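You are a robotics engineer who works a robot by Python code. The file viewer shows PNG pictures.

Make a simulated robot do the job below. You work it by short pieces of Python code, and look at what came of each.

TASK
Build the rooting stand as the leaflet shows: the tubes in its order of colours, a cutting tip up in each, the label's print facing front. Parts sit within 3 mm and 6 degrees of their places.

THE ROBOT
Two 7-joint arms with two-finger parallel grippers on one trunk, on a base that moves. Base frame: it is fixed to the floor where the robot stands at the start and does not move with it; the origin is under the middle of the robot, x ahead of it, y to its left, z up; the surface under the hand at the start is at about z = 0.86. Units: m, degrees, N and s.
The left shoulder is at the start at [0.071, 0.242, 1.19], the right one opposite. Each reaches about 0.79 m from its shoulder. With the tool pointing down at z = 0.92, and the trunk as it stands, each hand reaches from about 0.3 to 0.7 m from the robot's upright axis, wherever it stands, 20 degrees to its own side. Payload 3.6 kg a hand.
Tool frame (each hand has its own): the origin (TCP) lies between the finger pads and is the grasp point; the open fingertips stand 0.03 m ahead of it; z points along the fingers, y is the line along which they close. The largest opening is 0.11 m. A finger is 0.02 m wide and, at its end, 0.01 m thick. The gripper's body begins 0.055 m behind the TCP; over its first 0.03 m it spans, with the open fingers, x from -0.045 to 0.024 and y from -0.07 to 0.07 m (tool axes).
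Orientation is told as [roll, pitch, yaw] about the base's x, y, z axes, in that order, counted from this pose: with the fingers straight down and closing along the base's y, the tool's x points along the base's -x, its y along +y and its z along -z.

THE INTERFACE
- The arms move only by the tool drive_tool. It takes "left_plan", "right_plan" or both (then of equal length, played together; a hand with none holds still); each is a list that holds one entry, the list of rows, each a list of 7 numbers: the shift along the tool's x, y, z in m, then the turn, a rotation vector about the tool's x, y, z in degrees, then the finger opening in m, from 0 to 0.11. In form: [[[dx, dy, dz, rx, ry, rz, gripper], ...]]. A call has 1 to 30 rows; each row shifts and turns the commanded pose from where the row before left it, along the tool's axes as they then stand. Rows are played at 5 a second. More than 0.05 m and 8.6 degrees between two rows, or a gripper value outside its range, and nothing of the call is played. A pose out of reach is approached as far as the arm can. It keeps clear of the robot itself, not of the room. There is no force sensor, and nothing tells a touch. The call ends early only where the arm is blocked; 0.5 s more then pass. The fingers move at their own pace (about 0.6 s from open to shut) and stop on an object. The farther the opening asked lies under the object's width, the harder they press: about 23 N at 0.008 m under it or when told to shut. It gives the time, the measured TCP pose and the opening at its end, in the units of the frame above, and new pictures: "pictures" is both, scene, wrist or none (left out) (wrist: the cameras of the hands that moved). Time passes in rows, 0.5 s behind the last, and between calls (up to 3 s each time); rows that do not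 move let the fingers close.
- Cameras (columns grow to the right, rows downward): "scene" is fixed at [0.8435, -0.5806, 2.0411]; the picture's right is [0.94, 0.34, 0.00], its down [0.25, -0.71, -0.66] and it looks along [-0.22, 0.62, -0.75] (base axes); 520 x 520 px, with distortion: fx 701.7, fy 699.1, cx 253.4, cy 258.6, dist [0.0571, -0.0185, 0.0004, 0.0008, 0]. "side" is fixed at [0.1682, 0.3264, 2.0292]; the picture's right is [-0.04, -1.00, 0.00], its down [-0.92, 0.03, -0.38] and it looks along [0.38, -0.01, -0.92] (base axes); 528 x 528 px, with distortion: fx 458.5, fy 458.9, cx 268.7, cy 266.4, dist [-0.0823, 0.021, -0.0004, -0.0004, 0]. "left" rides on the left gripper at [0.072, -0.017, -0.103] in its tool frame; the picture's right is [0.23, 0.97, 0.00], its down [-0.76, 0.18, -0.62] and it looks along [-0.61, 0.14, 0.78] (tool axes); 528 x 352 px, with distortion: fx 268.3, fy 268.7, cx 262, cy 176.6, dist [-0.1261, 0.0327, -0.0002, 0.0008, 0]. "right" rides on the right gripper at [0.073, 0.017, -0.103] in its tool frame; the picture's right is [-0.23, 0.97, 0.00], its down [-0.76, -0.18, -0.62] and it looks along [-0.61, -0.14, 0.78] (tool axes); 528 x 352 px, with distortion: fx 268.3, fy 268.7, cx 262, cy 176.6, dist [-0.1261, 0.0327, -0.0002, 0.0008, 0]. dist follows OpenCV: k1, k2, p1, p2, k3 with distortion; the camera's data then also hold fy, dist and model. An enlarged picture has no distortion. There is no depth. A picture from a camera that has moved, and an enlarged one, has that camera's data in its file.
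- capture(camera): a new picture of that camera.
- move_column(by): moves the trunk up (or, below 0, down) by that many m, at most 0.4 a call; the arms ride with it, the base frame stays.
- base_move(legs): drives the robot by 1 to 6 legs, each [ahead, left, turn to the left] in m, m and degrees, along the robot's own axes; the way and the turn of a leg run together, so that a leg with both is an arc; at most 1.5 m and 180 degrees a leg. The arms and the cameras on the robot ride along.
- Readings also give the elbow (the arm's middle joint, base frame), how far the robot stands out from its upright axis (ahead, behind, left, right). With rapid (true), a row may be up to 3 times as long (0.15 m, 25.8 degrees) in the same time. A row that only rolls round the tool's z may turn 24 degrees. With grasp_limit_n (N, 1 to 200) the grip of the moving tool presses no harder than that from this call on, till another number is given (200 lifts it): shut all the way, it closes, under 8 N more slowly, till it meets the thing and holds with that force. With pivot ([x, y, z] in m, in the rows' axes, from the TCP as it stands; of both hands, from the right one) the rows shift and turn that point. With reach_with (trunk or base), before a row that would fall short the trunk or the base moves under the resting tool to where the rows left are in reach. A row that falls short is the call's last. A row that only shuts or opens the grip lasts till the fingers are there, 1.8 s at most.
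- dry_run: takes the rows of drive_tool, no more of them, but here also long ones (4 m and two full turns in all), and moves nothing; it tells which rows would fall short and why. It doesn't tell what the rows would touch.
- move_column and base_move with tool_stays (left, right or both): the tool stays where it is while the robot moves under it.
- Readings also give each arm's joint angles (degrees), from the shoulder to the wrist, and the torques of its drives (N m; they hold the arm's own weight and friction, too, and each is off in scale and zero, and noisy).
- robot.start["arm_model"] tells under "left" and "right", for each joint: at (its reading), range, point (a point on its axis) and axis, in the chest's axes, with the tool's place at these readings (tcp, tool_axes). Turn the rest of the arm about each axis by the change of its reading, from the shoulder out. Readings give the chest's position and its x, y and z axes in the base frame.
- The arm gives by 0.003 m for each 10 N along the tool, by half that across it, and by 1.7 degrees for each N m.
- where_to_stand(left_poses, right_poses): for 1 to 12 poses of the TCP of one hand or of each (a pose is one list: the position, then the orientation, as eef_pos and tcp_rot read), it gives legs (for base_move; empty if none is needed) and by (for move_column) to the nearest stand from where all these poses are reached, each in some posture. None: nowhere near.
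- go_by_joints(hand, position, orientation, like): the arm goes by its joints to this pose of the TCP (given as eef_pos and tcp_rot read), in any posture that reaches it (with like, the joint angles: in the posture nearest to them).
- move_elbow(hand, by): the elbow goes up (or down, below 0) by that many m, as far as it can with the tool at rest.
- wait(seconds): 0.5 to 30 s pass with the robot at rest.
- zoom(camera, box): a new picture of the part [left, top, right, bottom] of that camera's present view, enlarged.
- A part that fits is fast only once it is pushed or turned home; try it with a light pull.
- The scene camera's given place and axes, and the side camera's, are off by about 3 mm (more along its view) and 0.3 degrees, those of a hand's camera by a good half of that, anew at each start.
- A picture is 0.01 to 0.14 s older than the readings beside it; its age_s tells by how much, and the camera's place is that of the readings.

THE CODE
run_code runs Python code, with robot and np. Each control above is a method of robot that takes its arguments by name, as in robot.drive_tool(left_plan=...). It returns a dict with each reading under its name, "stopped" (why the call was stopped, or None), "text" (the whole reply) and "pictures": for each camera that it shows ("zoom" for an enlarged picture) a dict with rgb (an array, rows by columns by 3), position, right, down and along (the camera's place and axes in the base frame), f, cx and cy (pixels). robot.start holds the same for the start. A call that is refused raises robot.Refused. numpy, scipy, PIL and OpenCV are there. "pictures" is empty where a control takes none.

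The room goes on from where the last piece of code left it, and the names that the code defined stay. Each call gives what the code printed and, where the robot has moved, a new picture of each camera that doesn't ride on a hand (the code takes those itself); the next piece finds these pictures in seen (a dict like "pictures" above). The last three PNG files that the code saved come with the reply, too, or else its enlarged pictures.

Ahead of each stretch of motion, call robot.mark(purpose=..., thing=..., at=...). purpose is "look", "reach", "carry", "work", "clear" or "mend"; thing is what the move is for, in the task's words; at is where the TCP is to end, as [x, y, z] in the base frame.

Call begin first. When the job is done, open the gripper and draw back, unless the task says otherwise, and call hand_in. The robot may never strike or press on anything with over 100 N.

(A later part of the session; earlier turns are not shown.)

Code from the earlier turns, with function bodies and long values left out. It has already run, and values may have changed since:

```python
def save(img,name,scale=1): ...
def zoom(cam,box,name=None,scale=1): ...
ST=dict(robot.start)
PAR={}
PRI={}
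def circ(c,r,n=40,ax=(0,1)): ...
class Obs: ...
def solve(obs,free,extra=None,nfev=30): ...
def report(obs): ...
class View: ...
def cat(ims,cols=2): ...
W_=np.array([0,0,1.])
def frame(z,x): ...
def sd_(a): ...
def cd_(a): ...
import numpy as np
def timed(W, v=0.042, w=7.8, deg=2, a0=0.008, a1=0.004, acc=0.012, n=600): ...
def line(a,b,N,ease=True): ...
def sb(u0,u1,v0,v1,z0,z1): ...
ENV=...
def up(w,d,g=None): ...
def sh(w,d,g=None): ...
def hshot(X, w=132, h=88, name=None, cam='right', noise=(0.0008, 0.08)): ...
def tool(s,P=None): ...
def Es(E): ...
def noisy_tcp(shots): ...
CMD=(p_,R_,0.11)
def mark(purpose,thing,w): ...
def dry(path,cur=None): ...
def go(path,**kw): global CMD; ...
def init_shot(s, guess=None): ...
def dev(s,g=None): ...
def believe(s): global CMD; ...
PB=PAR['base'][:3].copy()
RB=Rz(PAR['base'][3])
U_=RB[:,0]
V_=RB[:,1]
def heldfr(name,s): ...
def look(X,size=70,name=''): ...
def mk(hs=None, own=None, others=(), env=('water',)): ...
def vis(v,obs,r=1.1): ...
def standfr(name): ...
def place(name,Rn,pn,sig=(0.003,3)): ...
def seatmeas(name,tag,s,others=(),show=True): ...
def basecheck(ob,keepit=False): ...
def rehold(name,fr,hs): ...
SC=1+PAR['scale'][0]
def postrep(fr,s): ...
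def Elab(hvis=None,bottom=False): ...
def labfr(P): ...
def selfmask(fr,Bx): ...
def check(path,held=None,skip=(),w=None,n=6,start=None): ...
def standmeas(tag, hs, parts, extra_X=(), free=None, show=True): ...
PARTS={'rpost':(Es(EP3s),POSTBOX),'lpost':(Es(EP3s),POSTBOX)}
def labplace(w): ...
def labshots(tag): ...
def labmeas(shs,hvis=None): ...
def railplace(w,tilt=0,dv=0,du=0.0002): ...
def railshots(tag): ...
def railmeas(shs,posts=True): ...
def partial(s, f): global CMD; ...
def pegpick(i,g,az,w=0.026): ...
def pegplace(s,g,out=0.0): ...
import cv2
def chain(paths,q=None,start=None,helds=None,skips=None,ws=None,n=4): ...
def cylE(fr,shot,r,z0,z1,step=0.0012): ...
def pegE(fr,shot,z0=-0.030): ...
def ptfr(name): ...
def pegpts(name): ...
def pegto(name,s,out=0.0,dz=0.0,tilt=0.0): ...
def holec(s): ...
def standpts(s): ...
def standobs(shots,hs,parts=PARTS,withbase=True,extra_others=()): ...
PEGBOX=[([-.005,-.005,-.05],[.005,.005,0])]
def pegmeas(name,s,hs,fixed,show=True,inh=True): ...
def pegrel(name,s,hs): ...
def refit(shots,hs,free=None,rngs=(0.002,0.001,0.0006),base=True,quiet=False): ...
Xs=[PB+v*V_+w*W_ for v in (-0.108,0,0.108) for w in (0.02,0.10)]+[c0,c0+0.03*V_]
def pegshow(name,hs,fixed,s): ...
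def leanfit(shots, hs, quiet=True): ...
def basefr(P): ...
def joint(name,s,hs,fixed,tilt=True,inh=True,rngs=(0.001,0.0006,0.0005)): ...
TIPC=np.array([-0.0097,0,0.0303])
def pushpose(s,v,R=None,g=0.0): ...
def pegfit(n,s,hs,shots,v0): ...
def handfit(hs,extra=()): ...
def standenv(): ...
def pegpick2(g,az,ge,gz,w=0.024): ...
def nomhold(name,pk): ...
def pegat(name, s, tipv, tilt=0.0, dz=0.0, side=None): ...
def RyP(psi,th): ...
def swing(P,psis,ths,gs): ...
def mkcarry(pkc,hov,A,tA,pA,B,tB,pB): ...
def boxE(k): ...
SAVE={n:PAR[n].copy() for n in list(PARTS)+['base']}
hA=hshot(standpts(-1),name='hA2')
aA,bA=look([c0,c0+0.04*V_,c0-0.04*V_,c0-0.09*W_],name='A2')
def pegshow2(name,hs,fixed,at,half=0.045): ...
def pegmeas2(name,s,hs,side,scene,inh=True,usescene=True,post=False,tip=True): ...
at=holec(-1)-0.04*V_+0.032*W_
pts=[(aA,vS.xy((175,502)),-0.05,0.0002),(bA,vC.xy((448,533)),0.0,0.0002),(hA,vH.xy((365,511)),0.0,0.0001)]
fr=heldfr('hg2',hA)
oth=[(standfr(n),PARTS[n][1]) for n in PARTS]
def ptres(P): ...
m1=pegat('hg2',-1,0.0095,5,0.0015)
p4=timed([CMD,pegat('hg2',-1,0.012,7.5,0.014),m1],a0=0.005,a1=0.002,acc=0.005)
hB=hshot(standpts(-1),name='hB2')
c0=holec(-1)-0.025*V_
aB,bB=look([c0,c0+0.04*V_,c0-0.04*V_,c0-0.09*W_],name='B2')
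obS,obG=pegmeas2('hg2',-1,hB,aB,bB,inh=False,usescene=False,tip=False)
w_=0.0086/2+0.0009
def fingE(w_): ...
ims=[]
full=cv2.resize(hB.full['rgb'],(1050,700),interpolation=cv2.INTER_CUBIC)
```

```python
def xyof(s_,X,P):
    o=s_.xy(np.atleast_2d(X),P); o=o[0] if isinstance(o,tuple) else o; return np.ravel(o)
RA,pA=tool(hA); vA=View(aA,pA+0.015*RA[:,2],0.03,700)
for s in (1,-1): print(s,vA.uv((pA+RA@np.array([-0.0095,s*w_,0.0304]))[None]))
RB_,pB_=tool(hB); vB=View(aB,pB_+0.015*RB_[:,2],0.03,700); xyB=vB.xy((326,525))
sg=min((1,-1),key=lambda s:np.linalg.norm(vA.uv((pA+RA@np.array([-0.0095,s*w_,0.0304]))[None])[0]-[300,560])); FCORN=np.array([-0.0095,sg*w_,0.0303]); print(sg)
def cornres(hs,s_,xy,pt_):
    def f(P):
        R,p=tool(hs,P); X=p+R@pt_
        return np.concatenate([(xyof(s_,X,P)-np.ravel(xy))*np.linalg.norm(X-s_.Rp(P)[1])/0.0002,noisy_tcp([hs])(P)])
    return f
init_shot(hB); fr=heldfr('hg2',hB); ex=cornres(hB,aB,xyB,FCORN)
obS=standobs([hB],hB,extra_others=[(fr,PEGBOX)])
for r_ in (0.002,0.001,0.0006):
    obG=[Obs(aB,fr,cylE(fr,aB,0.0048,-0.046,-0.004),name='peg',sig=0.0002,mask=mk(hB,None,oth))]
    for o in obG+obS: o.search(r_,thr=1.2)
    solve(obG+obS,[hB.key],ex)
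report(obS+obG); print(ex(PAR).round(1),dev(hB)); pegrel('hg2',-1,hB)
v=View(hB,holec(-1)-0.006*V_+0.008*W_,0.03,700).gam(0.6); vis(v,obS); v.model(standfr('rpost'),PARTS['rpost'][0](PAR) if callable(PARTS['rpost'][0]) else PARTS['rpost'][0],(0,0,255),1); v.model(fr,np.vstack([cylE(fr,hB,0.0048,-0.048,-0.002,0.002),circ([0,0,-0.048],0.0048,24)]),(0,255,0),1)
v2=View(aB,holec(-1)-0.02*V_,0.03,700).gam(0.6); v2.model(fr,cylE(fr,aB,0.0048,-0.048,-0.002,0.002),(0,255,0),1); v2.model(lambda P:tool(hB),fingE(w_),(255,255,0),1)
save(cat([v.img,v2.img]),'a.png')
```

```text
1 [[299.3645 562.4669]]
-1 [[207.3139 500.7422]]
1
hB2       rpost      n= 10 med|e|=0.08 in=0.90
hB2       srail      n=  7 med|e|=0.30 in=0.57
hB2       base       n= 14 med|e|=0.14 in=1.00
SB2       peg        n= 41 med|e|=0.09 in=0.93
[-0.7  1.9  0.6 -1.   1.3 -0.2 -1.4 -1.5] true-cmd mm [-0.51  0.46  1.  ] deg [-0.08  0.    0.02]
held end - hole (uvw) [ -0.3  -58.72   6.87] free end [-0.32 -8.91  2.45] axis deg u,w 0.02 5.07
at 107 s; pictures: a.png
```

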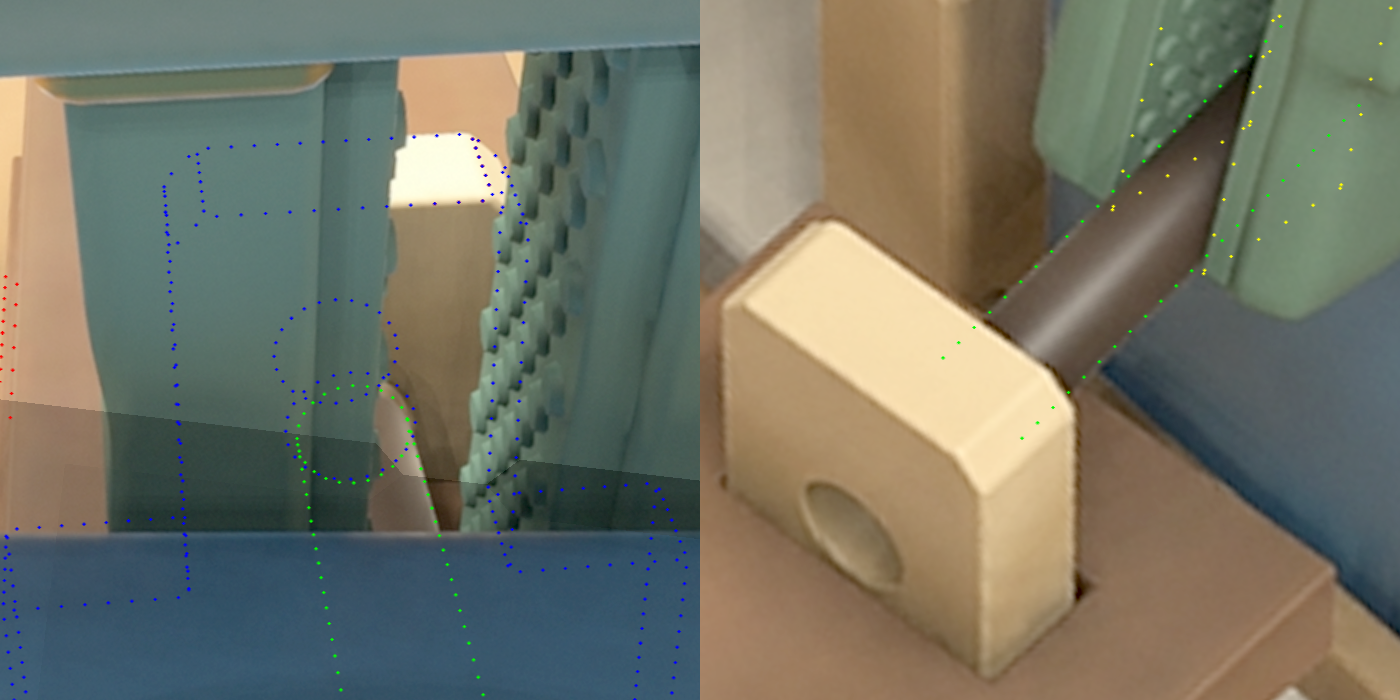

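```python
believe(hB)
w1=pegat('hg2',-1,0.0078,4.6,0.0004); w2=pegat('hg2',-1,0.006,4.2,0.0002); w3=pegat('hg2',-1,-0.003,3,-0.0002)
p5=[line(CMD,w1,2,False)[0],w1,w2]+line(w2,w3,4,False)
check(p5,held=pegpts('hg2'),w=0.01)
mark('carry','peg',w3)
go(p5)
hC=hshot(standpts(-1),name='hC2'); init_shot(hC)
a,b=look(Xs+[c0,c0-0.03*V_+0.02*W_],name='C2')
def leanfit(shots,hs,quiet=True,cam='scene',base=True):
    best=None
    for L in np.arange(-5,5.1,1.0):
        for n in ('lpost','rpost'): PAR[n]=SAVE[n].copy(); PAR[n][3]=np.radians(L); PAR[n][2]+=0.006*abs(sd_(L))
        PAR['srail']=SAVE['srail'].copy(); PAR['srail'][1]+=-0.086*sd_(L); PAR['srail'][2]+=0.011*abs(sd_(L))
        ob=[o for o in standobs([s for s in shots if s.cam==cam] or shots,hs,withbase=False) if o.name!='slabel']; sc=0
        for o in ob:
            o.search(0.0012,thr=1.5); sc+=len(o.X)
        if best is None or sc>best[0]: best=(sc,L,{n:PAR[n].copy() for n in PARTS})
    for n in PARTS: PAR[n]=best[2][n]
    print('lean guess',best[1]); return refit(shots,hs,quiet=quiet,base=base)
ob=leanfit([a,b],hC,cam='side',quiet=False); print((holec(-1)-PB)@RB*1e3)
fr=heldfr('hg2',hC)
v2=View(a,holec(-1)-0.02*V_,0.04,900).gam(0.6); v2.model(fr,cylE(fr,a,0.0048,-0.048,-0.002,0.002),(0,255,0),1); v2.model(lambda P:tool(hC),fingE(w_),(255,255,0),1); vis(v2,ob)
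v=vis(View(a,PB+0.05*W_,0.16,900).gam(),ob,0.8)
save(cat([v2.img,v.img]),'a.png'); pegrel('hg2',-1,hC)
```

```text
rows 7 | clear: held/rpostt -6@6, held/srail 1@6, finger/srail 5@6, finger/water 8@0, held/rpost 12@6, finger/rpostt 15@6
   joints: min margin 36 (J4, row 1), max err 0.0000, end [  96  100  -89   40 -105  111   49] m=37
t=108.4 stopped=None w=0.0086 reading-cmd mm [-1.5  1.4 -1.1] deg [0.34 0.22 0.04] q [106.6, 99.5, -95.0, 38.7, -110.7, 113.3, 48.0] tau [1.53, -2.74, 3.49, 0.53, -0.04, 0.02, 0.03] chest z 1.1895
lean guess -4.0
plate shift uvw mm [-0.08  0.06  0.02] yaw -0.043
SC2       rpost      n=200 med|e|=0.07 in=0.95
SC2       lpost      n=203 med|e|=0.13 in=0.95
SC2       slabel     n=103 med|e|=0.05 in=0.99
SC2       srail      n=406 med|e|=0.14 in=0.93
SC2       base       n=241 med|e|=0.18 in=0.93
CC2       lpost      n=203 med|e|=0.08 in=0.90
CC2       slabel     n= 33 med|e|=0.05 in=1.00
CC2       srail      n=227 med|e|=0.15 in=0.91
CC2       base       n= 43 med|e|=0.07 in=0.93
rpost [ 1.66 -2.28 -2.93] [-3.49 -0.18  0.03]
lpost [-0.02  0.5   0.94] [-3.35 -0.13 -0.02]
slabel [-0.04 -0.4   0.57] [-0.08 -0.13  0.05]
srail [-0.92  5.28  1.01] [-0.08  0.15 -0.15]
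[   1.353  -104.0372   94.6209]
held end - hole (uvw) [ -1.6  -51.27   6.04] free end [-1.64 -1.34  3.42] axis deg u,w 0.04 3.0
at 108 s; pictures: scene, side, a.png
```

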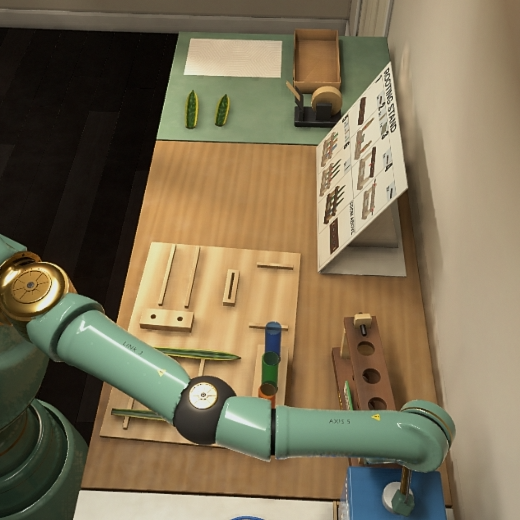

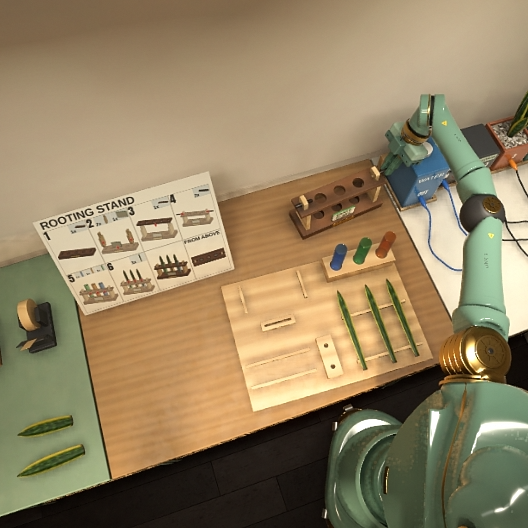

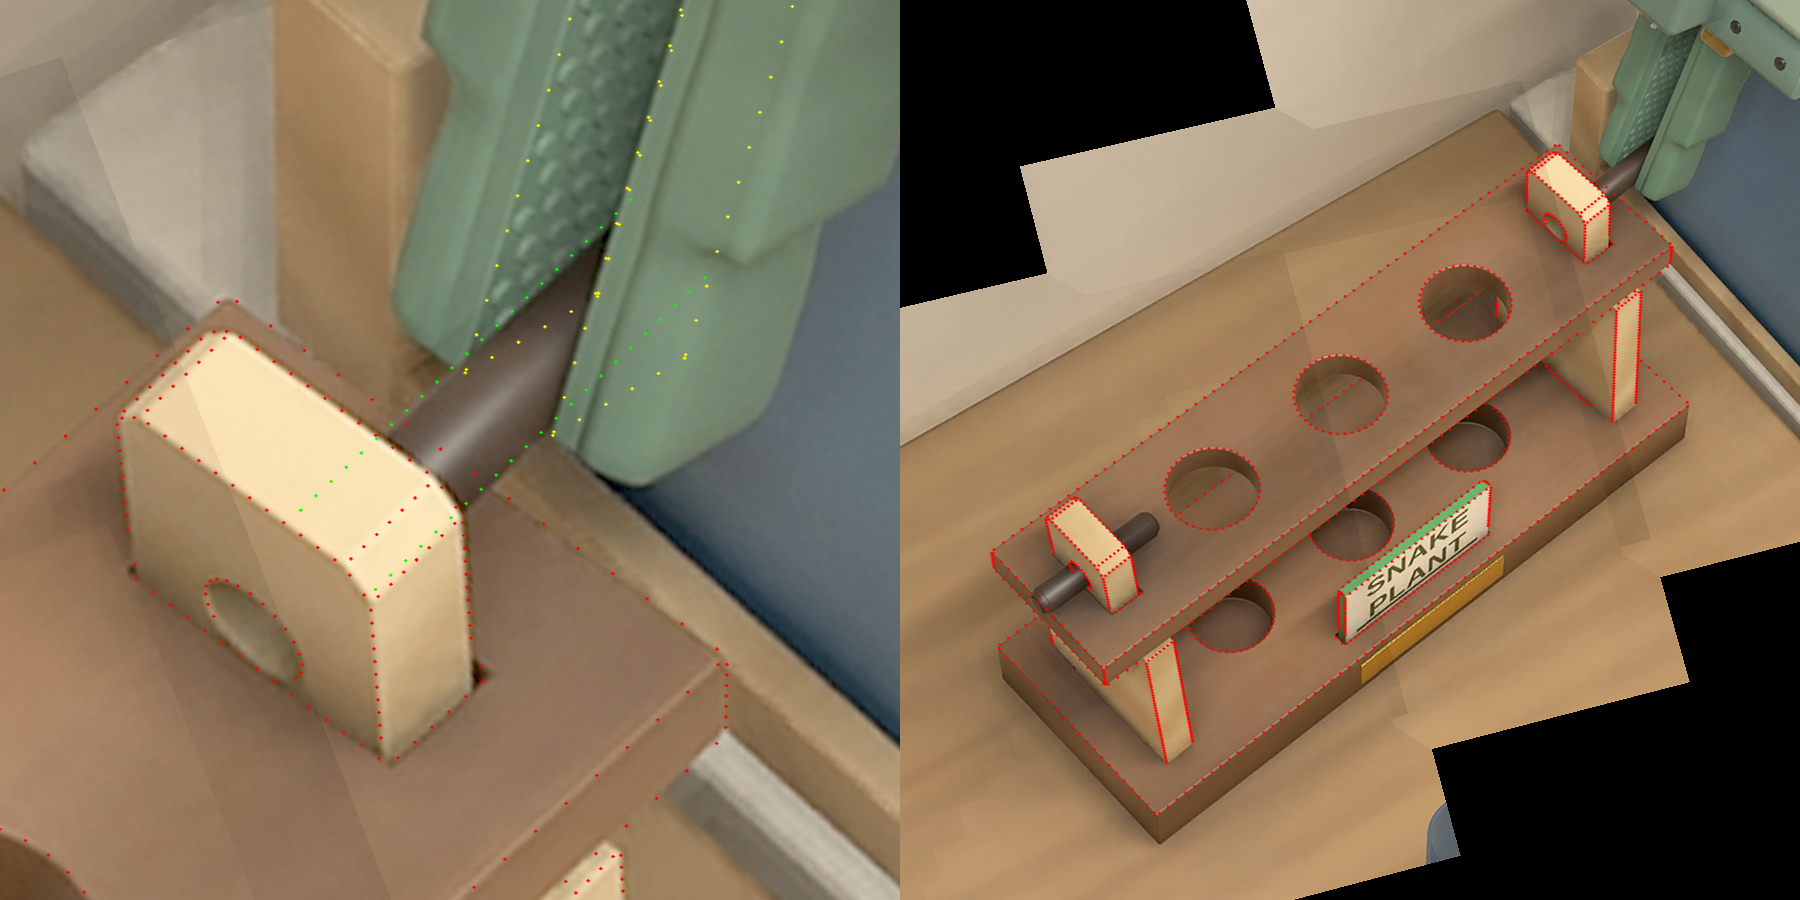

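```python
def postprior(w=0.0009):
    for n in ('lpost','rpost'): PRI[n]=(np.array([SAVE[n][0],0,w,0,0,0]),np.array([.0004,.0006,.0004,np.radians(6),np.radians(0.5),np.radians(1)]))
postprior(); PAR['rpost'][:3]=[-0.0003,0,0.0009]
ob=refit([a,b],hC,quiet=True); print((holec(-1)-PB)@RB*1e3)
v2=View(a,(PB+RB@np.array([0.001353,-0.104037,0.094621]))-0.02*V_,0.04,900); xyC=v2.xy((555,431))
init_shot(hC); fr=heldfr('hg2',hC); ex=cornres(hC,a,xyC,FCORN)
obS=standobs([hC],hC,extra_others=[(fr,PEGBOX)])
for r_ in (0.002,0.001,0.0006):
    obG=[Obs(a,fr,cylE(fr,a,0.0048,-0.046,-0.004),name='peg',sig=0.0002,mask=mk(hC,None,oth))]
    for o in obG+obS: o.search(r_,thr=1.2)
    solve(obG+obS,[hC.key],ex)
report(obS+obG); print(ex(PAR).round(1),dev(hC)); pegrel('hg2',-1,hC)
v=View(hC,holec(-1)-0.006*V_+0.008*W_,0.03,800).gam(0.6); vis(v,obS); v.model(standfr('rpost'),PARTS['rpost'][0](PAR) if callable(PARTS['rpost'][0]) else PARTS['rpost'][0],(0,0,255),1); v.model(fr,cylE(fr,hC,0.0048,-0.048,-0.002,0.002),(0,255,0),1)
save(v.img,'a.png')
```

```text
plate shift uvw mm [-0.01 -0.    0.02] yaw -0.001
rpost [-0.41 -0.06  0.79] [-3.39 -0.11 -0.2 ]
lpost [-0.02  0.44  0.93] [-3.38 -0.13 -0.07]
slabel [-0.03 -0.4   0.55] [-0.08 -0.13  0.05]
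srail [-0.93  5.28  1.01] [-0.09  0.14 -0.16]
[  -0.5782 -101.9851   98.35  ]
hC2       rpost      n=  8 med|e|=0.23 in=0.75
hC2       srail      n=  8 med|e|=0.13 in=1.00
SC2       peg        n= 32 med|e|=0.07 in=0.97
[-0.8  2.3  1.6 -1.8  0.5 -1.4 -0.9 -0.6] true-cmd mm [ 0.07 -0.37 -0.57] deg [ 0.21  0.13 -0.02]
held end - hole (uvw) [  0.25 -53.6    1.69] free end [ 0.23 -3.66 -0.72] axis deg u,w 0.03 2.76
at 108 s; pictures: a.png
```

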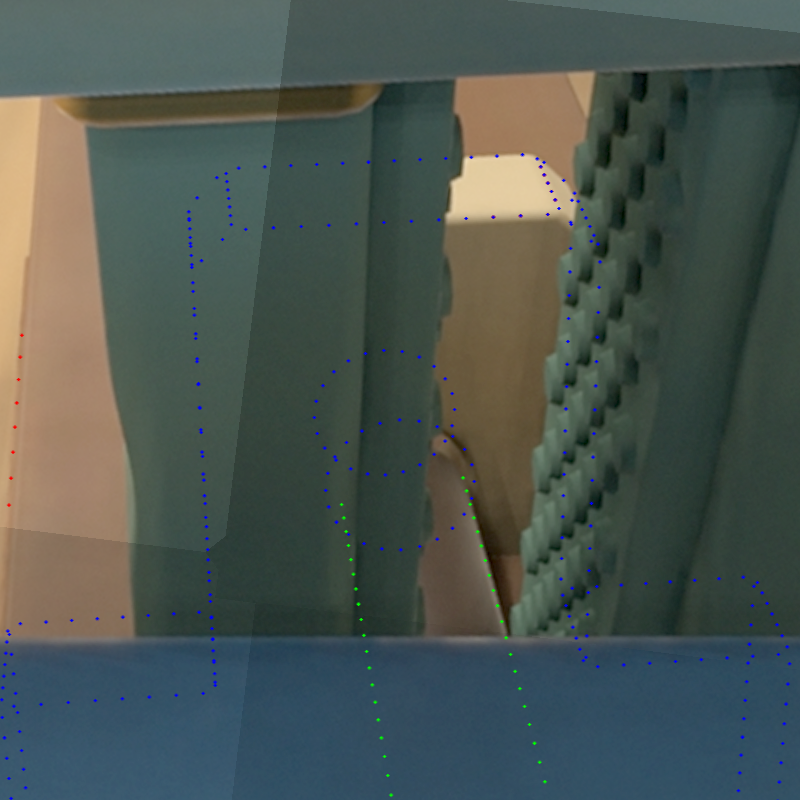

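```python
believe(hC)
d=0.0010*W_-0.0002*U_
w4=sh(CMD,d+0.0075*V_-0.0003*W_)
p6=[sh(CMD,0.8*d+0.0003*V_),sh(CMD,d+0.0015*V_),sh(CMD,d+0.004*V_-0.0001*W_),sh(CMD,d+0.0063*V_-0.0002*W_),w4]
mark('work','peg',w4)
go(p6)
hD=hshot(standpts(-1),name='hD2'); init_shot(hD)
a,b=look(Xs+[c0,c0-0.03*V_+0.02*W_],name='D2')
ob=leanfit([a,b],hD,cam='side'); print((holec(-1)-PB)@RB*1e3)
fr=heldfr('hg2',hD); CV=PB+RB@np.array([0,-0.12,0.098])
v2=View(a,CV,0.04,900).gam(0.6); v2.model(fr,np.vstack([cylE(fr,a,0.0048,-0.048,-0.002,0.002),circ([0,0,-0.05],0.003,12)]),(0,255,0),1); v2.model(lambda P:tool(hD),fingE(w_),(255,255,0),1); vis(v2,ob)
v=View(hD,holec(-1)-0.006*V_+0.008*W_,0.03,900).gam(0.6); v.model(standfr('rpost'),PARTS['rpost'][0](PAR) if callable(PARTS['rpost'][0]) else PARTS['rpost'][0],(0,0,255),1)
save(cat([v2.img,v.img]),'a.png'); pegrel('hg2',-1,hD)
```

```text
t=109.6 stopped=None w=0.0086 reading-cmd mm [-1.   1.2 -0.8] deg [-0.3   0.11  0.12] q [106.6, 99.9, -95.0, 41.0, -110.5, 112.7, 50.1] tau [2.14, -2.67, 4.13, 0.5, 0.13, -0.05, 0.07] chest z 1.1895
lean guess -1.0
plate shift uvw mm [-0.    0.04  0.01] yaw 0.001
rpost [-0.09 -0.56  0.78] [-1.45 -0.23 -0.6 ]
lpost [-0.03  0.52  0.67] [-0.54 -0.14 -0.26]
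slabel [-0.03 -0.44  0.54] [-0.06 -0.11  0.05]
srail [-0.9   1.58  0.58] [-0.11  0.18 -0.12]
[  -0.4733 -105.7919   98.4807]
held end - hole (uvw) [ -0.05 -42.34   2.25] free end [-0.08  7.61 -0.16] axis deg u,w 0.03 2.76
at 110 s; pictures: scene, side, a.png
```

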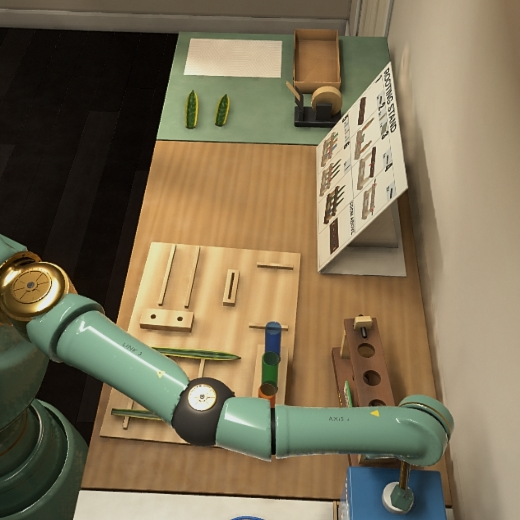

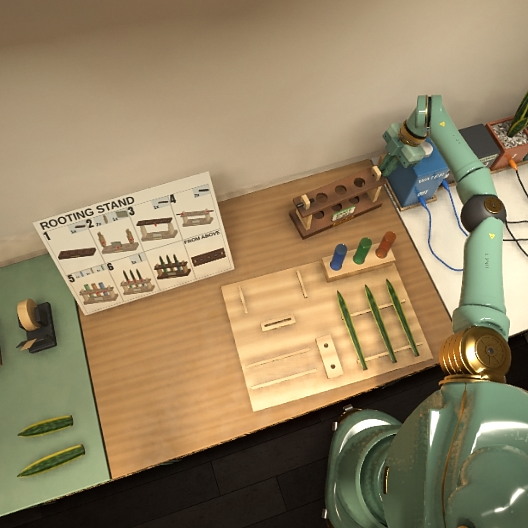

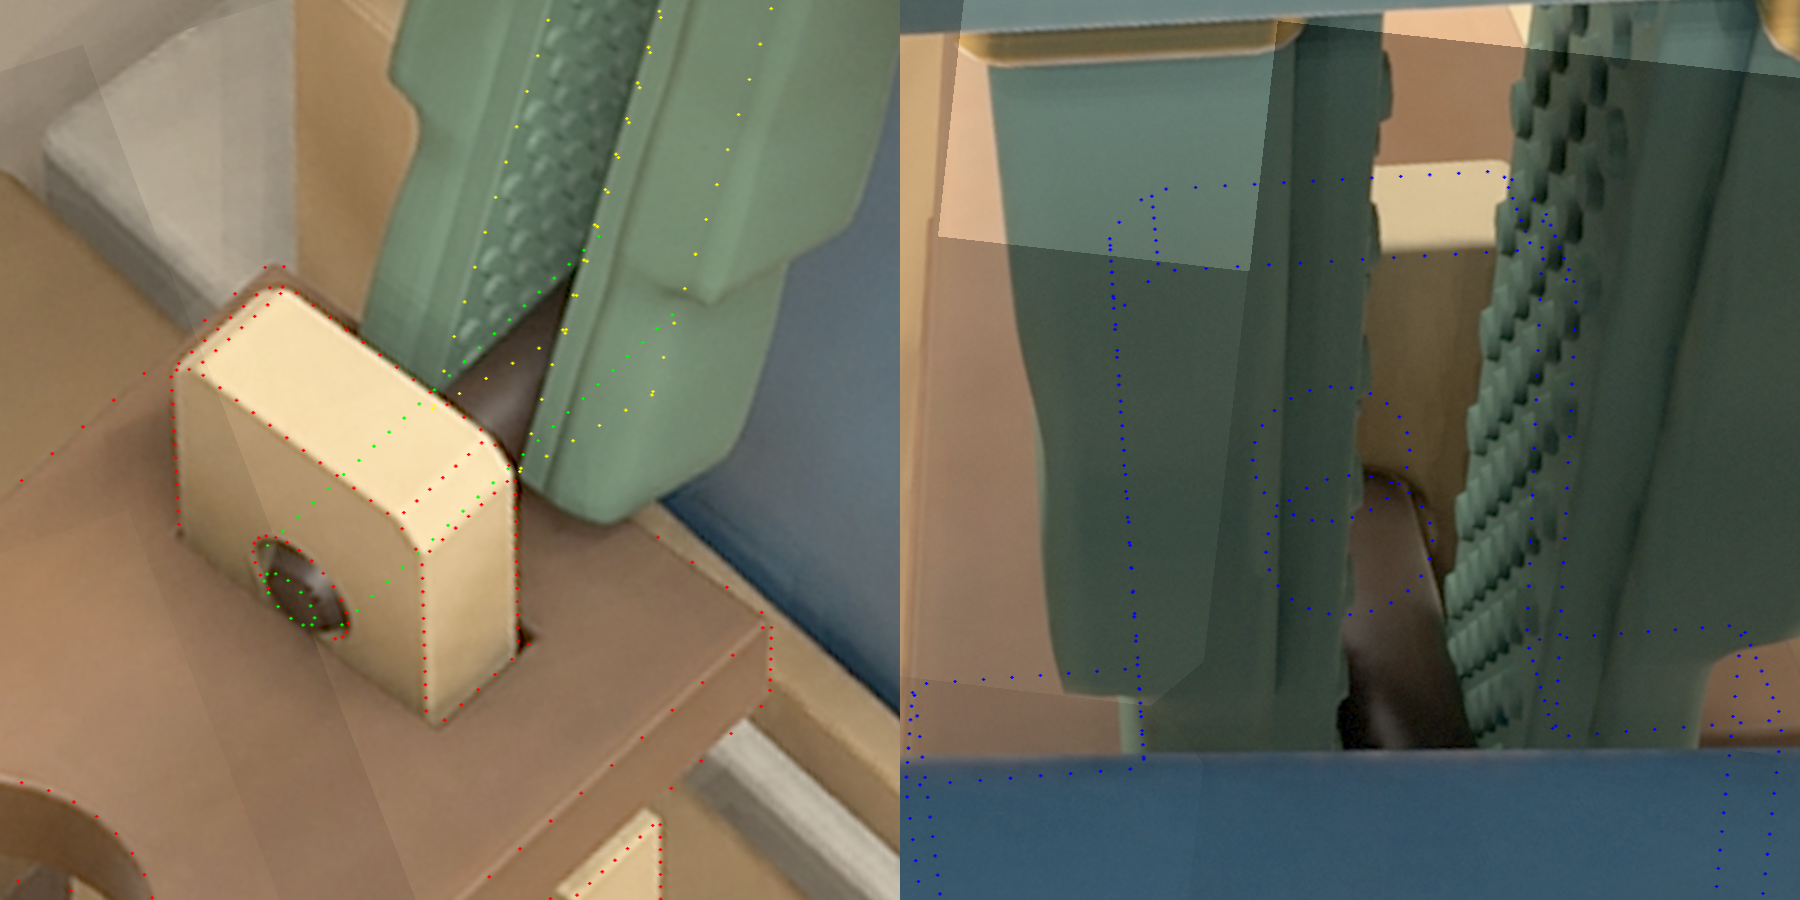

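```python
for n in PARTS: PAR[n]=SAVE[n].copy()
tip=CMD[0]+CMD[1]@TIPC; print((tip-holec(-1))@RB*1e3, np.degrees(np.arccos(-CMD[1][2,2])))
Rp5=frame(-cd_(5)*W_+sd_(5)*V_,-V_)
def pushpose(s,v,R,g=0.0,dz=-0.0015): return (holec(s)+s*v*V_+dz*W_-R@TIPC,R,g)
o1=(CMD[0],CMD[1],0.017)
bk=pushpose(-1,0.0485,Rp5,0.017,dz=-0.001)
def tipline(a_,b_,N,ease=True):
    A=(a_[0]+a_[1]@TIPC,a_[1],a_[2]); B=(b_[0]+b_[1]@TIPC,b_[1],b_[2])
    return [(x[0]-x[1]@TIPC,x[1],x[2]) for x in line(A,B,N,ease)]
p7=[o1]+tipline(o1,bk,4)
bk0=(bk[0],bk[1],0.0); fw=pushpose(-1,0.029,Rp5)
p8=[bk0]+line(bk0,fw,5)
check(p7+p8)
mark('clear','peg',bk)
if go(p7):
    a,b=look([c0,c0-0.03*V_+0.02*W_,holec(-1)],name='E2')
    Rr,pr=CMD[1],CMD[0]; w2_=ST['right_width']/2+0.0006
    v2=View(a,CV-0.01*V_,0.045,900).gam(0.6); v2.model(lambda P:(Rr,pr),fingE(w2_),(255,255,0),1)
    v2.dots(v2.uv(np.array([holec(-1)-0.0008*W_-k*0.001*V_ for k in (-7,40,43,46)])),(255,0,0),2)
    save(v2.img,'a.png')
```

```text
[ -0.2632 -14.1672  -0.5657] 19.938066037530323
rows 11 | clear: finger/srail 3@0, finger/water 4@4, finger/rpostt 8@0, body/water 19@0, finger/rpost 19@0, cam/cap 22@0
   joints: min margin 40 (J4, row 0), max err 0.0000, end [  83  102  -79   51 -115  107   61] m=45
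t=111.4 stopped=None w=0.0170 reading-cmd mm [-1.8  1.7  0.9] deg [-0.01 -0.22  0.25] q [99.8, 101.1, -87.2, 47.6, -125.3, 113.2, 54.8] tau [1.98, -1.16, 4.59, 0.37, -0.07, -0.11, -0.01] chest z 1.1894
at 111 s; pictures: scene, side, a.png
```

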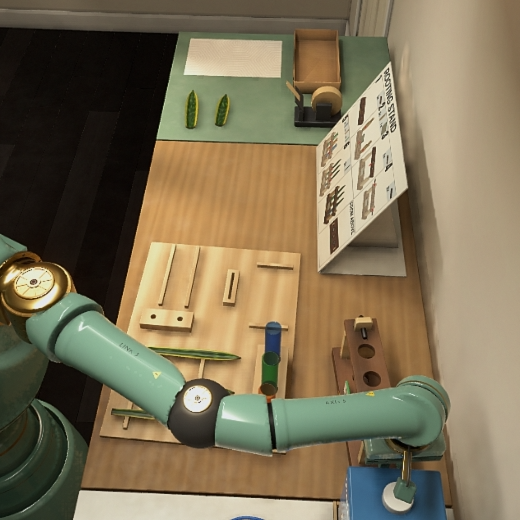

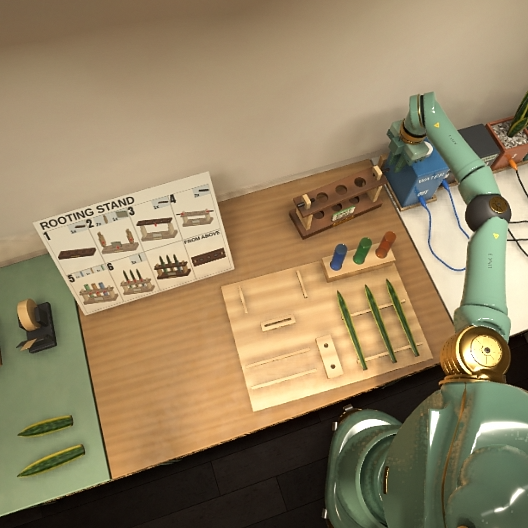

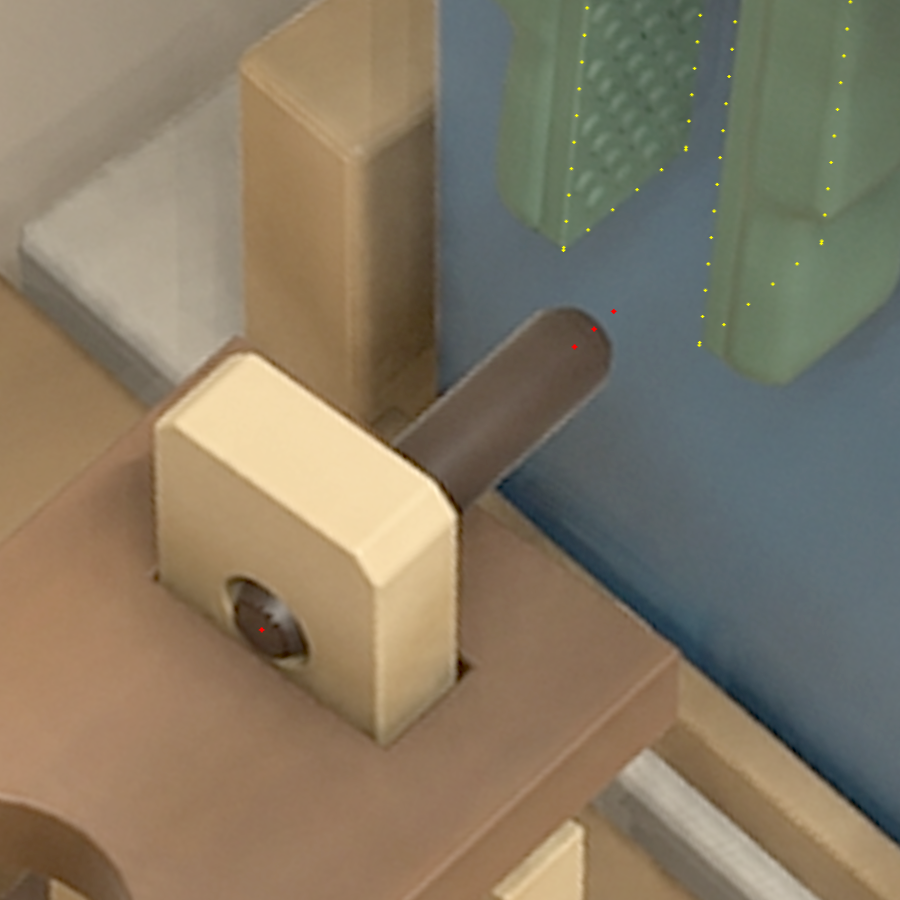

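```python
fw=pushpose(-1,0.028,Rp5)
p8=[bk0]+line(bk0,fw,6)
mark('work','peg',fw)
go(p8)
hG=hshot(standpts(-1),name='hG2'); init_shot(hG)
a,b=look(Xs+[c0],name='G2')
postprior(0.0005); ob=leanfit([a,b],hG,cam='side')
place('rpeg',frame([0,-1,0],[0,0,-1]),np.array([0,-0.133,0.0973])*SC,sig=(0.005,2)); PRI['rpeg']=(np.zeros(6),np.array([0.0007,0.008,0.0002,0.002,0.001,0.03]))
pegfit('rpeg',-1,hG,(a,b),-0.003)
```

```text
t=113.3 stopped=None w=0.0001 reading-cmd mm [-1.1  1.7  0.3] deg [-0.05 -0.13  0.26] q [99.9, 101.3, -88.0, 52.0, -124.3, 112.3, 59.5] tau [2.29, -0.08, 4.5, 0.02, -0.02, -0.22, -0.05] chest z 1.1894
lean guess 0.0
plate shift uvw mm [ 0.06 -0.04  0.01] yaw 0.05
rpost [-0.4  -0.3   0.53] [-0.5  -0.1  -0.56]
lpost [-0.01  0.41  0.6 ] [ 0.05 -0.1  -0.25]
slabel [ 0.05 -0.5   0.19] [-0.02 -0.01  0.02]
srail [-0.92  0.48  0.4 ] [-0.04  0.12 -0.15]
SG2       rpeg       n= 54 med|e|=0.10 in=0.80
rpeg [ 0.35 -3.01  0.02] [0.03 0.   1.12]
outer end - hole [  0.91 -28.49  -1.21]
at 113 s; pictures: scene, side, a.png
```

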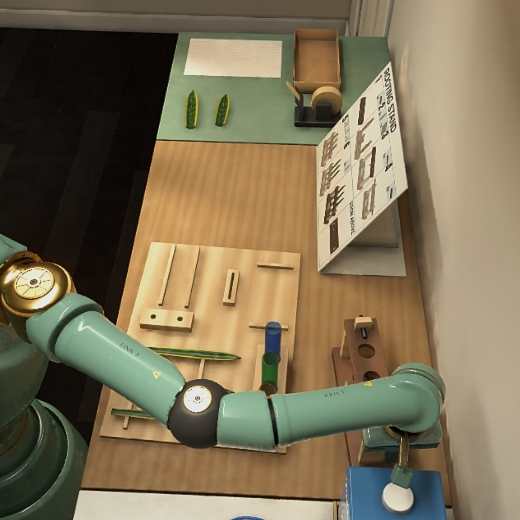

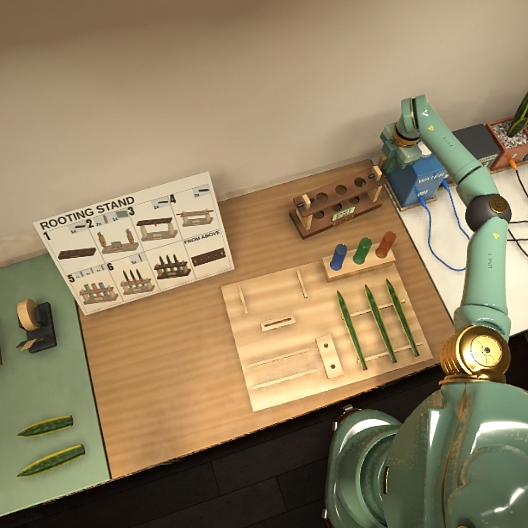

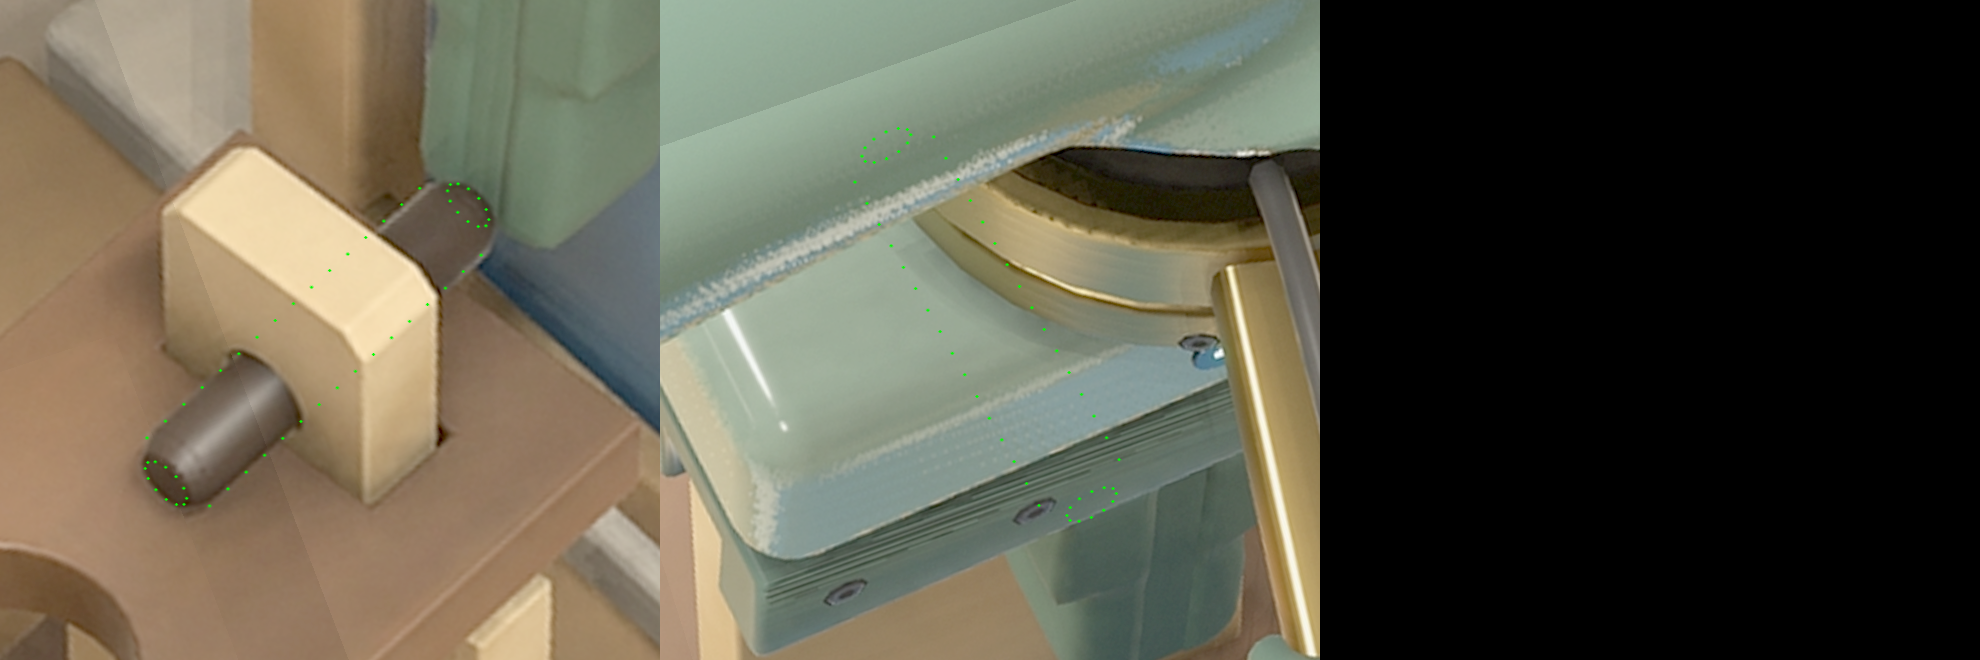

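```python
fw2=sh(CMD,0.0031*V_)
mark('work','peg',fw2)
go(line(CMD,fw2,2,False))
hH=hshot(standpts(-1),name='hH2'); init_shot(hH)
a,b=look(Xs+[c0],name='H2')
ob=refit([a,b],hH,quiet=True)
pegfit('rpeg',-1,hH,(a,b),0.0)
ENV['rpeg']=sb(-0.005,0.005,-0.133,-0.083,0.092,0.103)
RT=frame(-W_,-V_)
TUB={'green':('p_green top',0.058),'orange':('p_or top',0.0),'blue':('p_blue top',-0.058)}
TD=0.004   # the tube's top lies this far beyond the TCP
def tubepick(n,R=None,g=0.046): R=RT if R is None else R; return (PAR[TUB[n][0]]+TD*W_,R,g)
def tubeput(n,h,R=None): R=RT if R is None else R; return (PB+TUB[n][1]*SC*V_+(h+0.14+TD)*W_,R,0.0)
TUBEP=np.vstack([circ([0,0,z],0.015,16)[:,:3] for z in np.arange(TD,TD+0.141,0.007)])
q=None; cur=CMD; keepENV=dict(ENV)
for n in TUB:
    pk=tubepick(n); pre=up(pk,0.045); pkc=(pk[0],pk[1],0.0)
    if n=='green': s0=sh(cur,-0.008*V_+0.004*W_); W=[cur,s0,up(s0,0.05),sh(s0,0.11*W_-0.03*U_+0.02*V_,0.03),up(pk,0.11),pre]
    else: cur=(cur[0],cur[1],0.046); W=[cur,up(cur,0.04),up(cur,0.085),up(pk,0.10),pre]
    p1=timed(W); p2=line(pre,pk,5); hov=tubeput(n,0.108)
    p3=timed([pkc,up(pkc,0.05),up(pkc,0.13),up(hov,0.025),hov]); p4=line(hov,tubeput(n,-0.016),10)
    print(n); q=chain([p1,p2,p3,p4],q=q,start=cur,helds=[None,None,TUBEP,None],skips=[('rpeg',),(n,),(n,'tubeblock','tray','table'),(n,)],ws=[None,None,0.03,0.03]); cur=p4[-1]
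    if n=='green': print(dry(p1+p2+p3+p4)[:200])
```

```text
t=114.2 stopped=None w=0.0001 reading-cmd mm [-0.4  2.  -0.8] deg [-0.05 -0.13  0.26] q [99.9, 101.1, -88.0, 52.1, -124.2, 112.2, 59.8] tau [2.67, -0.59, 5.24, -0.26, -0.04, -0.25, 0.01] chest z 1.1894
plate shift uvw mm [-0.    0.01  0.  ] yaw -0.0
rpost [-0.41 -0.29  0.46] [-0.45 -0.07 -0.56]
lpost [-0.    0.38  0.6 ] [ 0.05 -0.1  -0.25]
slabel [ 0.05 -0.5   0.21] [-0.03 -0.02  0.02]
srail [-0.89  0.44  0.34] [-0.01  0.14 -0.14]
SH2       rpeg       n= 55 med|e|=0.09 in=0.85
rpeg [ 0.36 -0.32  0.02] [0.03 0.   1.15]
outer end - hole [  0.89 -25.73  -1.14]
green
  [0] rows 15 finger/srail 14@0, finger/green 19@14, finger/water 22@1, finger/rpostt 24@0 | m 25 J4 err 0.0000 dq 12 [  78  115  -65  119 -116  112  115] m=25
  [1] rows 5 finger/blue 36@2, finger/orange 38@2, body/blue 62@4, body/orange 63@4 | m 24 J4 err 0.0000 dq 3 [  77  114  -73  120 -115  101  121] m=24
  [2] rows 13 held/lpeg 11@12, held/srail 16@12, held/blue 28@5, held/lpostt 29@12 | m 24 J4 err 0.0000 dq 16 [  -9  111   12   61 -108  116   84] m=35
  [3] rows 10 finger/srail 6@9, finger/lpeg 18@9, finger/lpostt 34@7, finger/lpost 38@9 | m 36 J2 err 0.0000 dq 2 [ -17  102   12   68 -104   97   97] m=45
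every row is in reach
orange
  [0] rows 13 finger/srail 15@0, finger/orange 19@12, finger/lpeg 24@0, finger/lpostt 35@0 | m 19 J2 err 0.0000 dq 25 [  74  127  -68  120 -108  102  108] m=19
  [1] rows 5 finger/green 36@2, body/green 62@4, arm/green 144@4 | m 20 J2 err 0.0000 dq 2 [  78  126  -78  121 -111   96  112] m=21
  [2] rows 13 held/srail 16@12, held/green 27@5, finger/green 36@0, held/leaf3 46@0 | m 20 J2 err 0.0000 dq 12 [   7  109   -3   60 -111  118   77] m=37
  [3] rows 10 finger/srail 6@9, arm/wall 72@3, finger/lpeg 74@9, finger/rpeg 74@9 | m 38 J2 err 0.0000 dq 2 [  18   99  -20   68 -109  101   90] m=48
blue
  [0] rows 13 finger/srail 14@0, finger/blue 20@12, finger/green 42@12, arm/wall 72@2 | m 29 J4 err 0.0000 dq 10 [  46  109  -38  115 -108  102  127] m=28
  [1] rows 5 finger/green 38@2, body/green 63@4, arm/green 145@4, arm/orange 157@4 | m 28 J4 err 0.0000 dq 2 [  48  107  -47  116 -110   95  131] m=27
  [2] rows 14 held/rpeg 11@13, held/srail 16@13, held/green 19@5, held/rpostt 29@13 | m 28 J4 err 0.0000 dq 9 [  18  111  -19   57 -107  116   70] m=35
  [3] rows 10 finger/srail 6@9, finger/rpeg 18@9, finger/rpostt 34@7, finger/rpost 38@9 | m 37 J2 err 0.0000 dq 3 [  34  103  -42   65 -102   97   83] m=44
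at 114 s; pictures: scene, side, a.png
```

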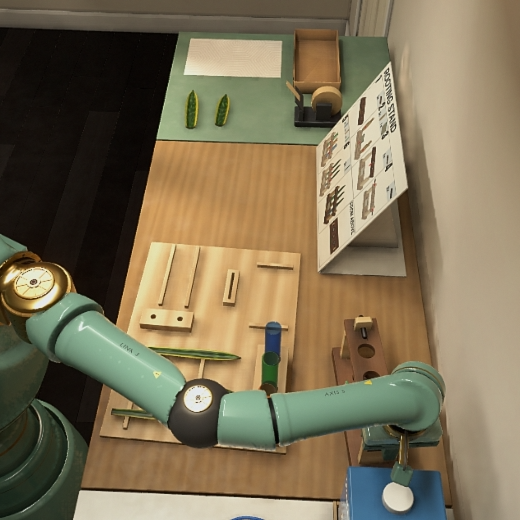

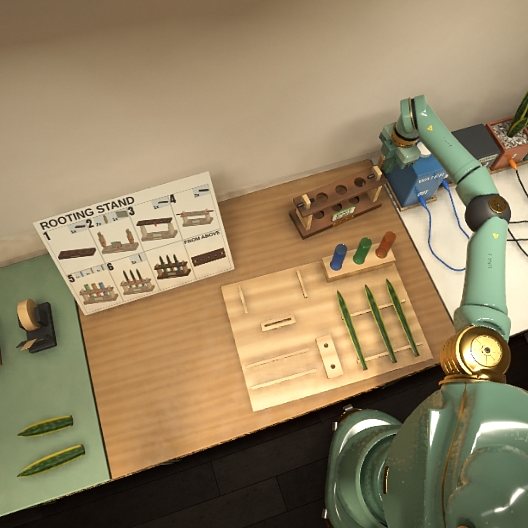

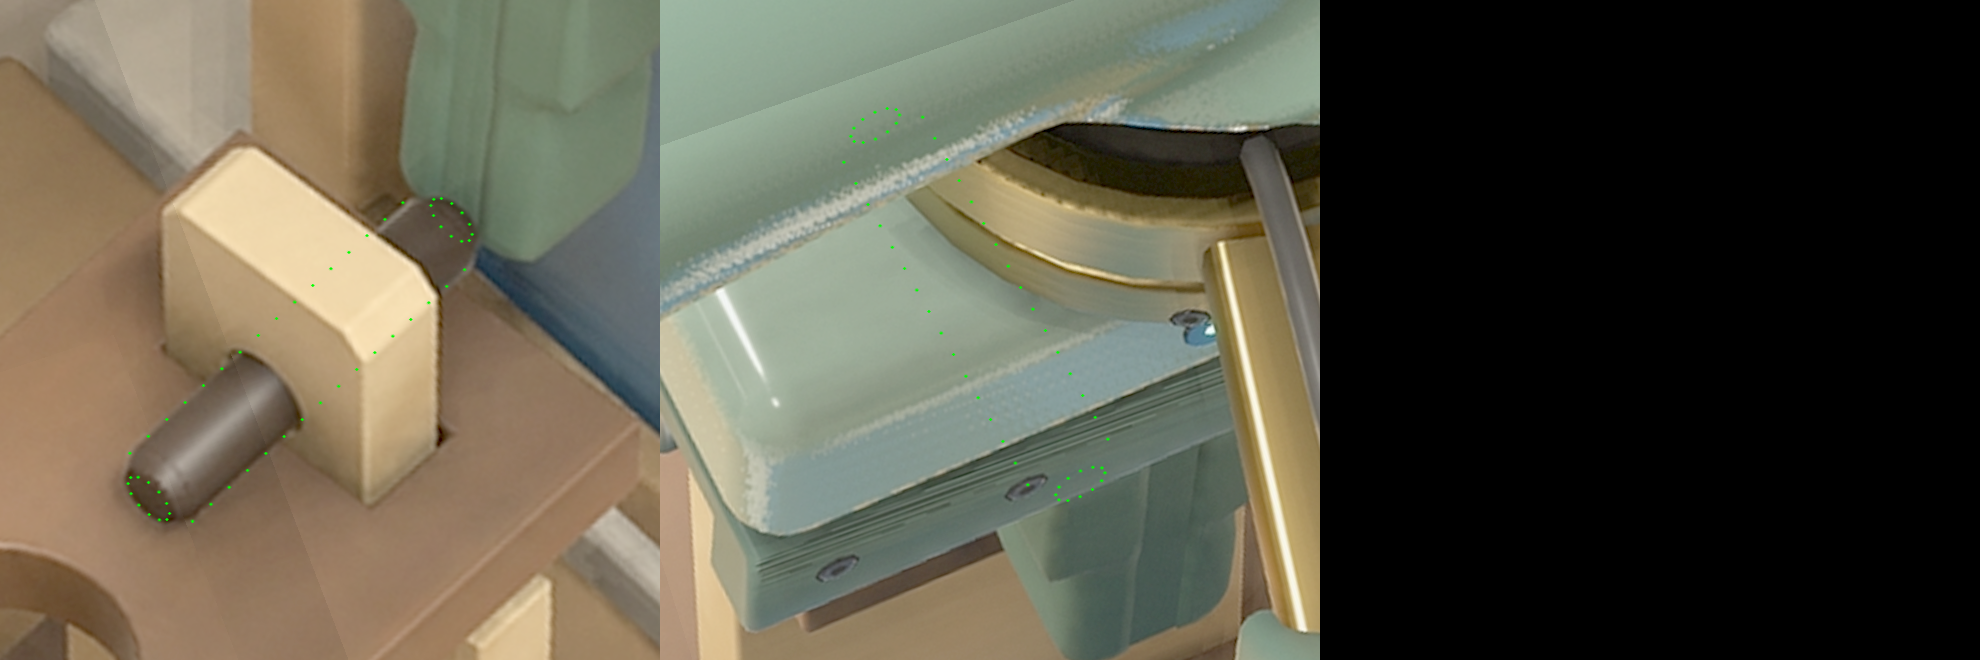

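```python
z1=zoom('side',[70,235,170,315]); z2=zoom('side',[140,215,240,295])
save(np.hstack([cv2.resize(z['rgb'],(1000,800),interpolation=cv2.INTER_CUBIC) for z in (z1,z2)]),'a.png')
```

```text
at 114 s; pictures: a.png
```

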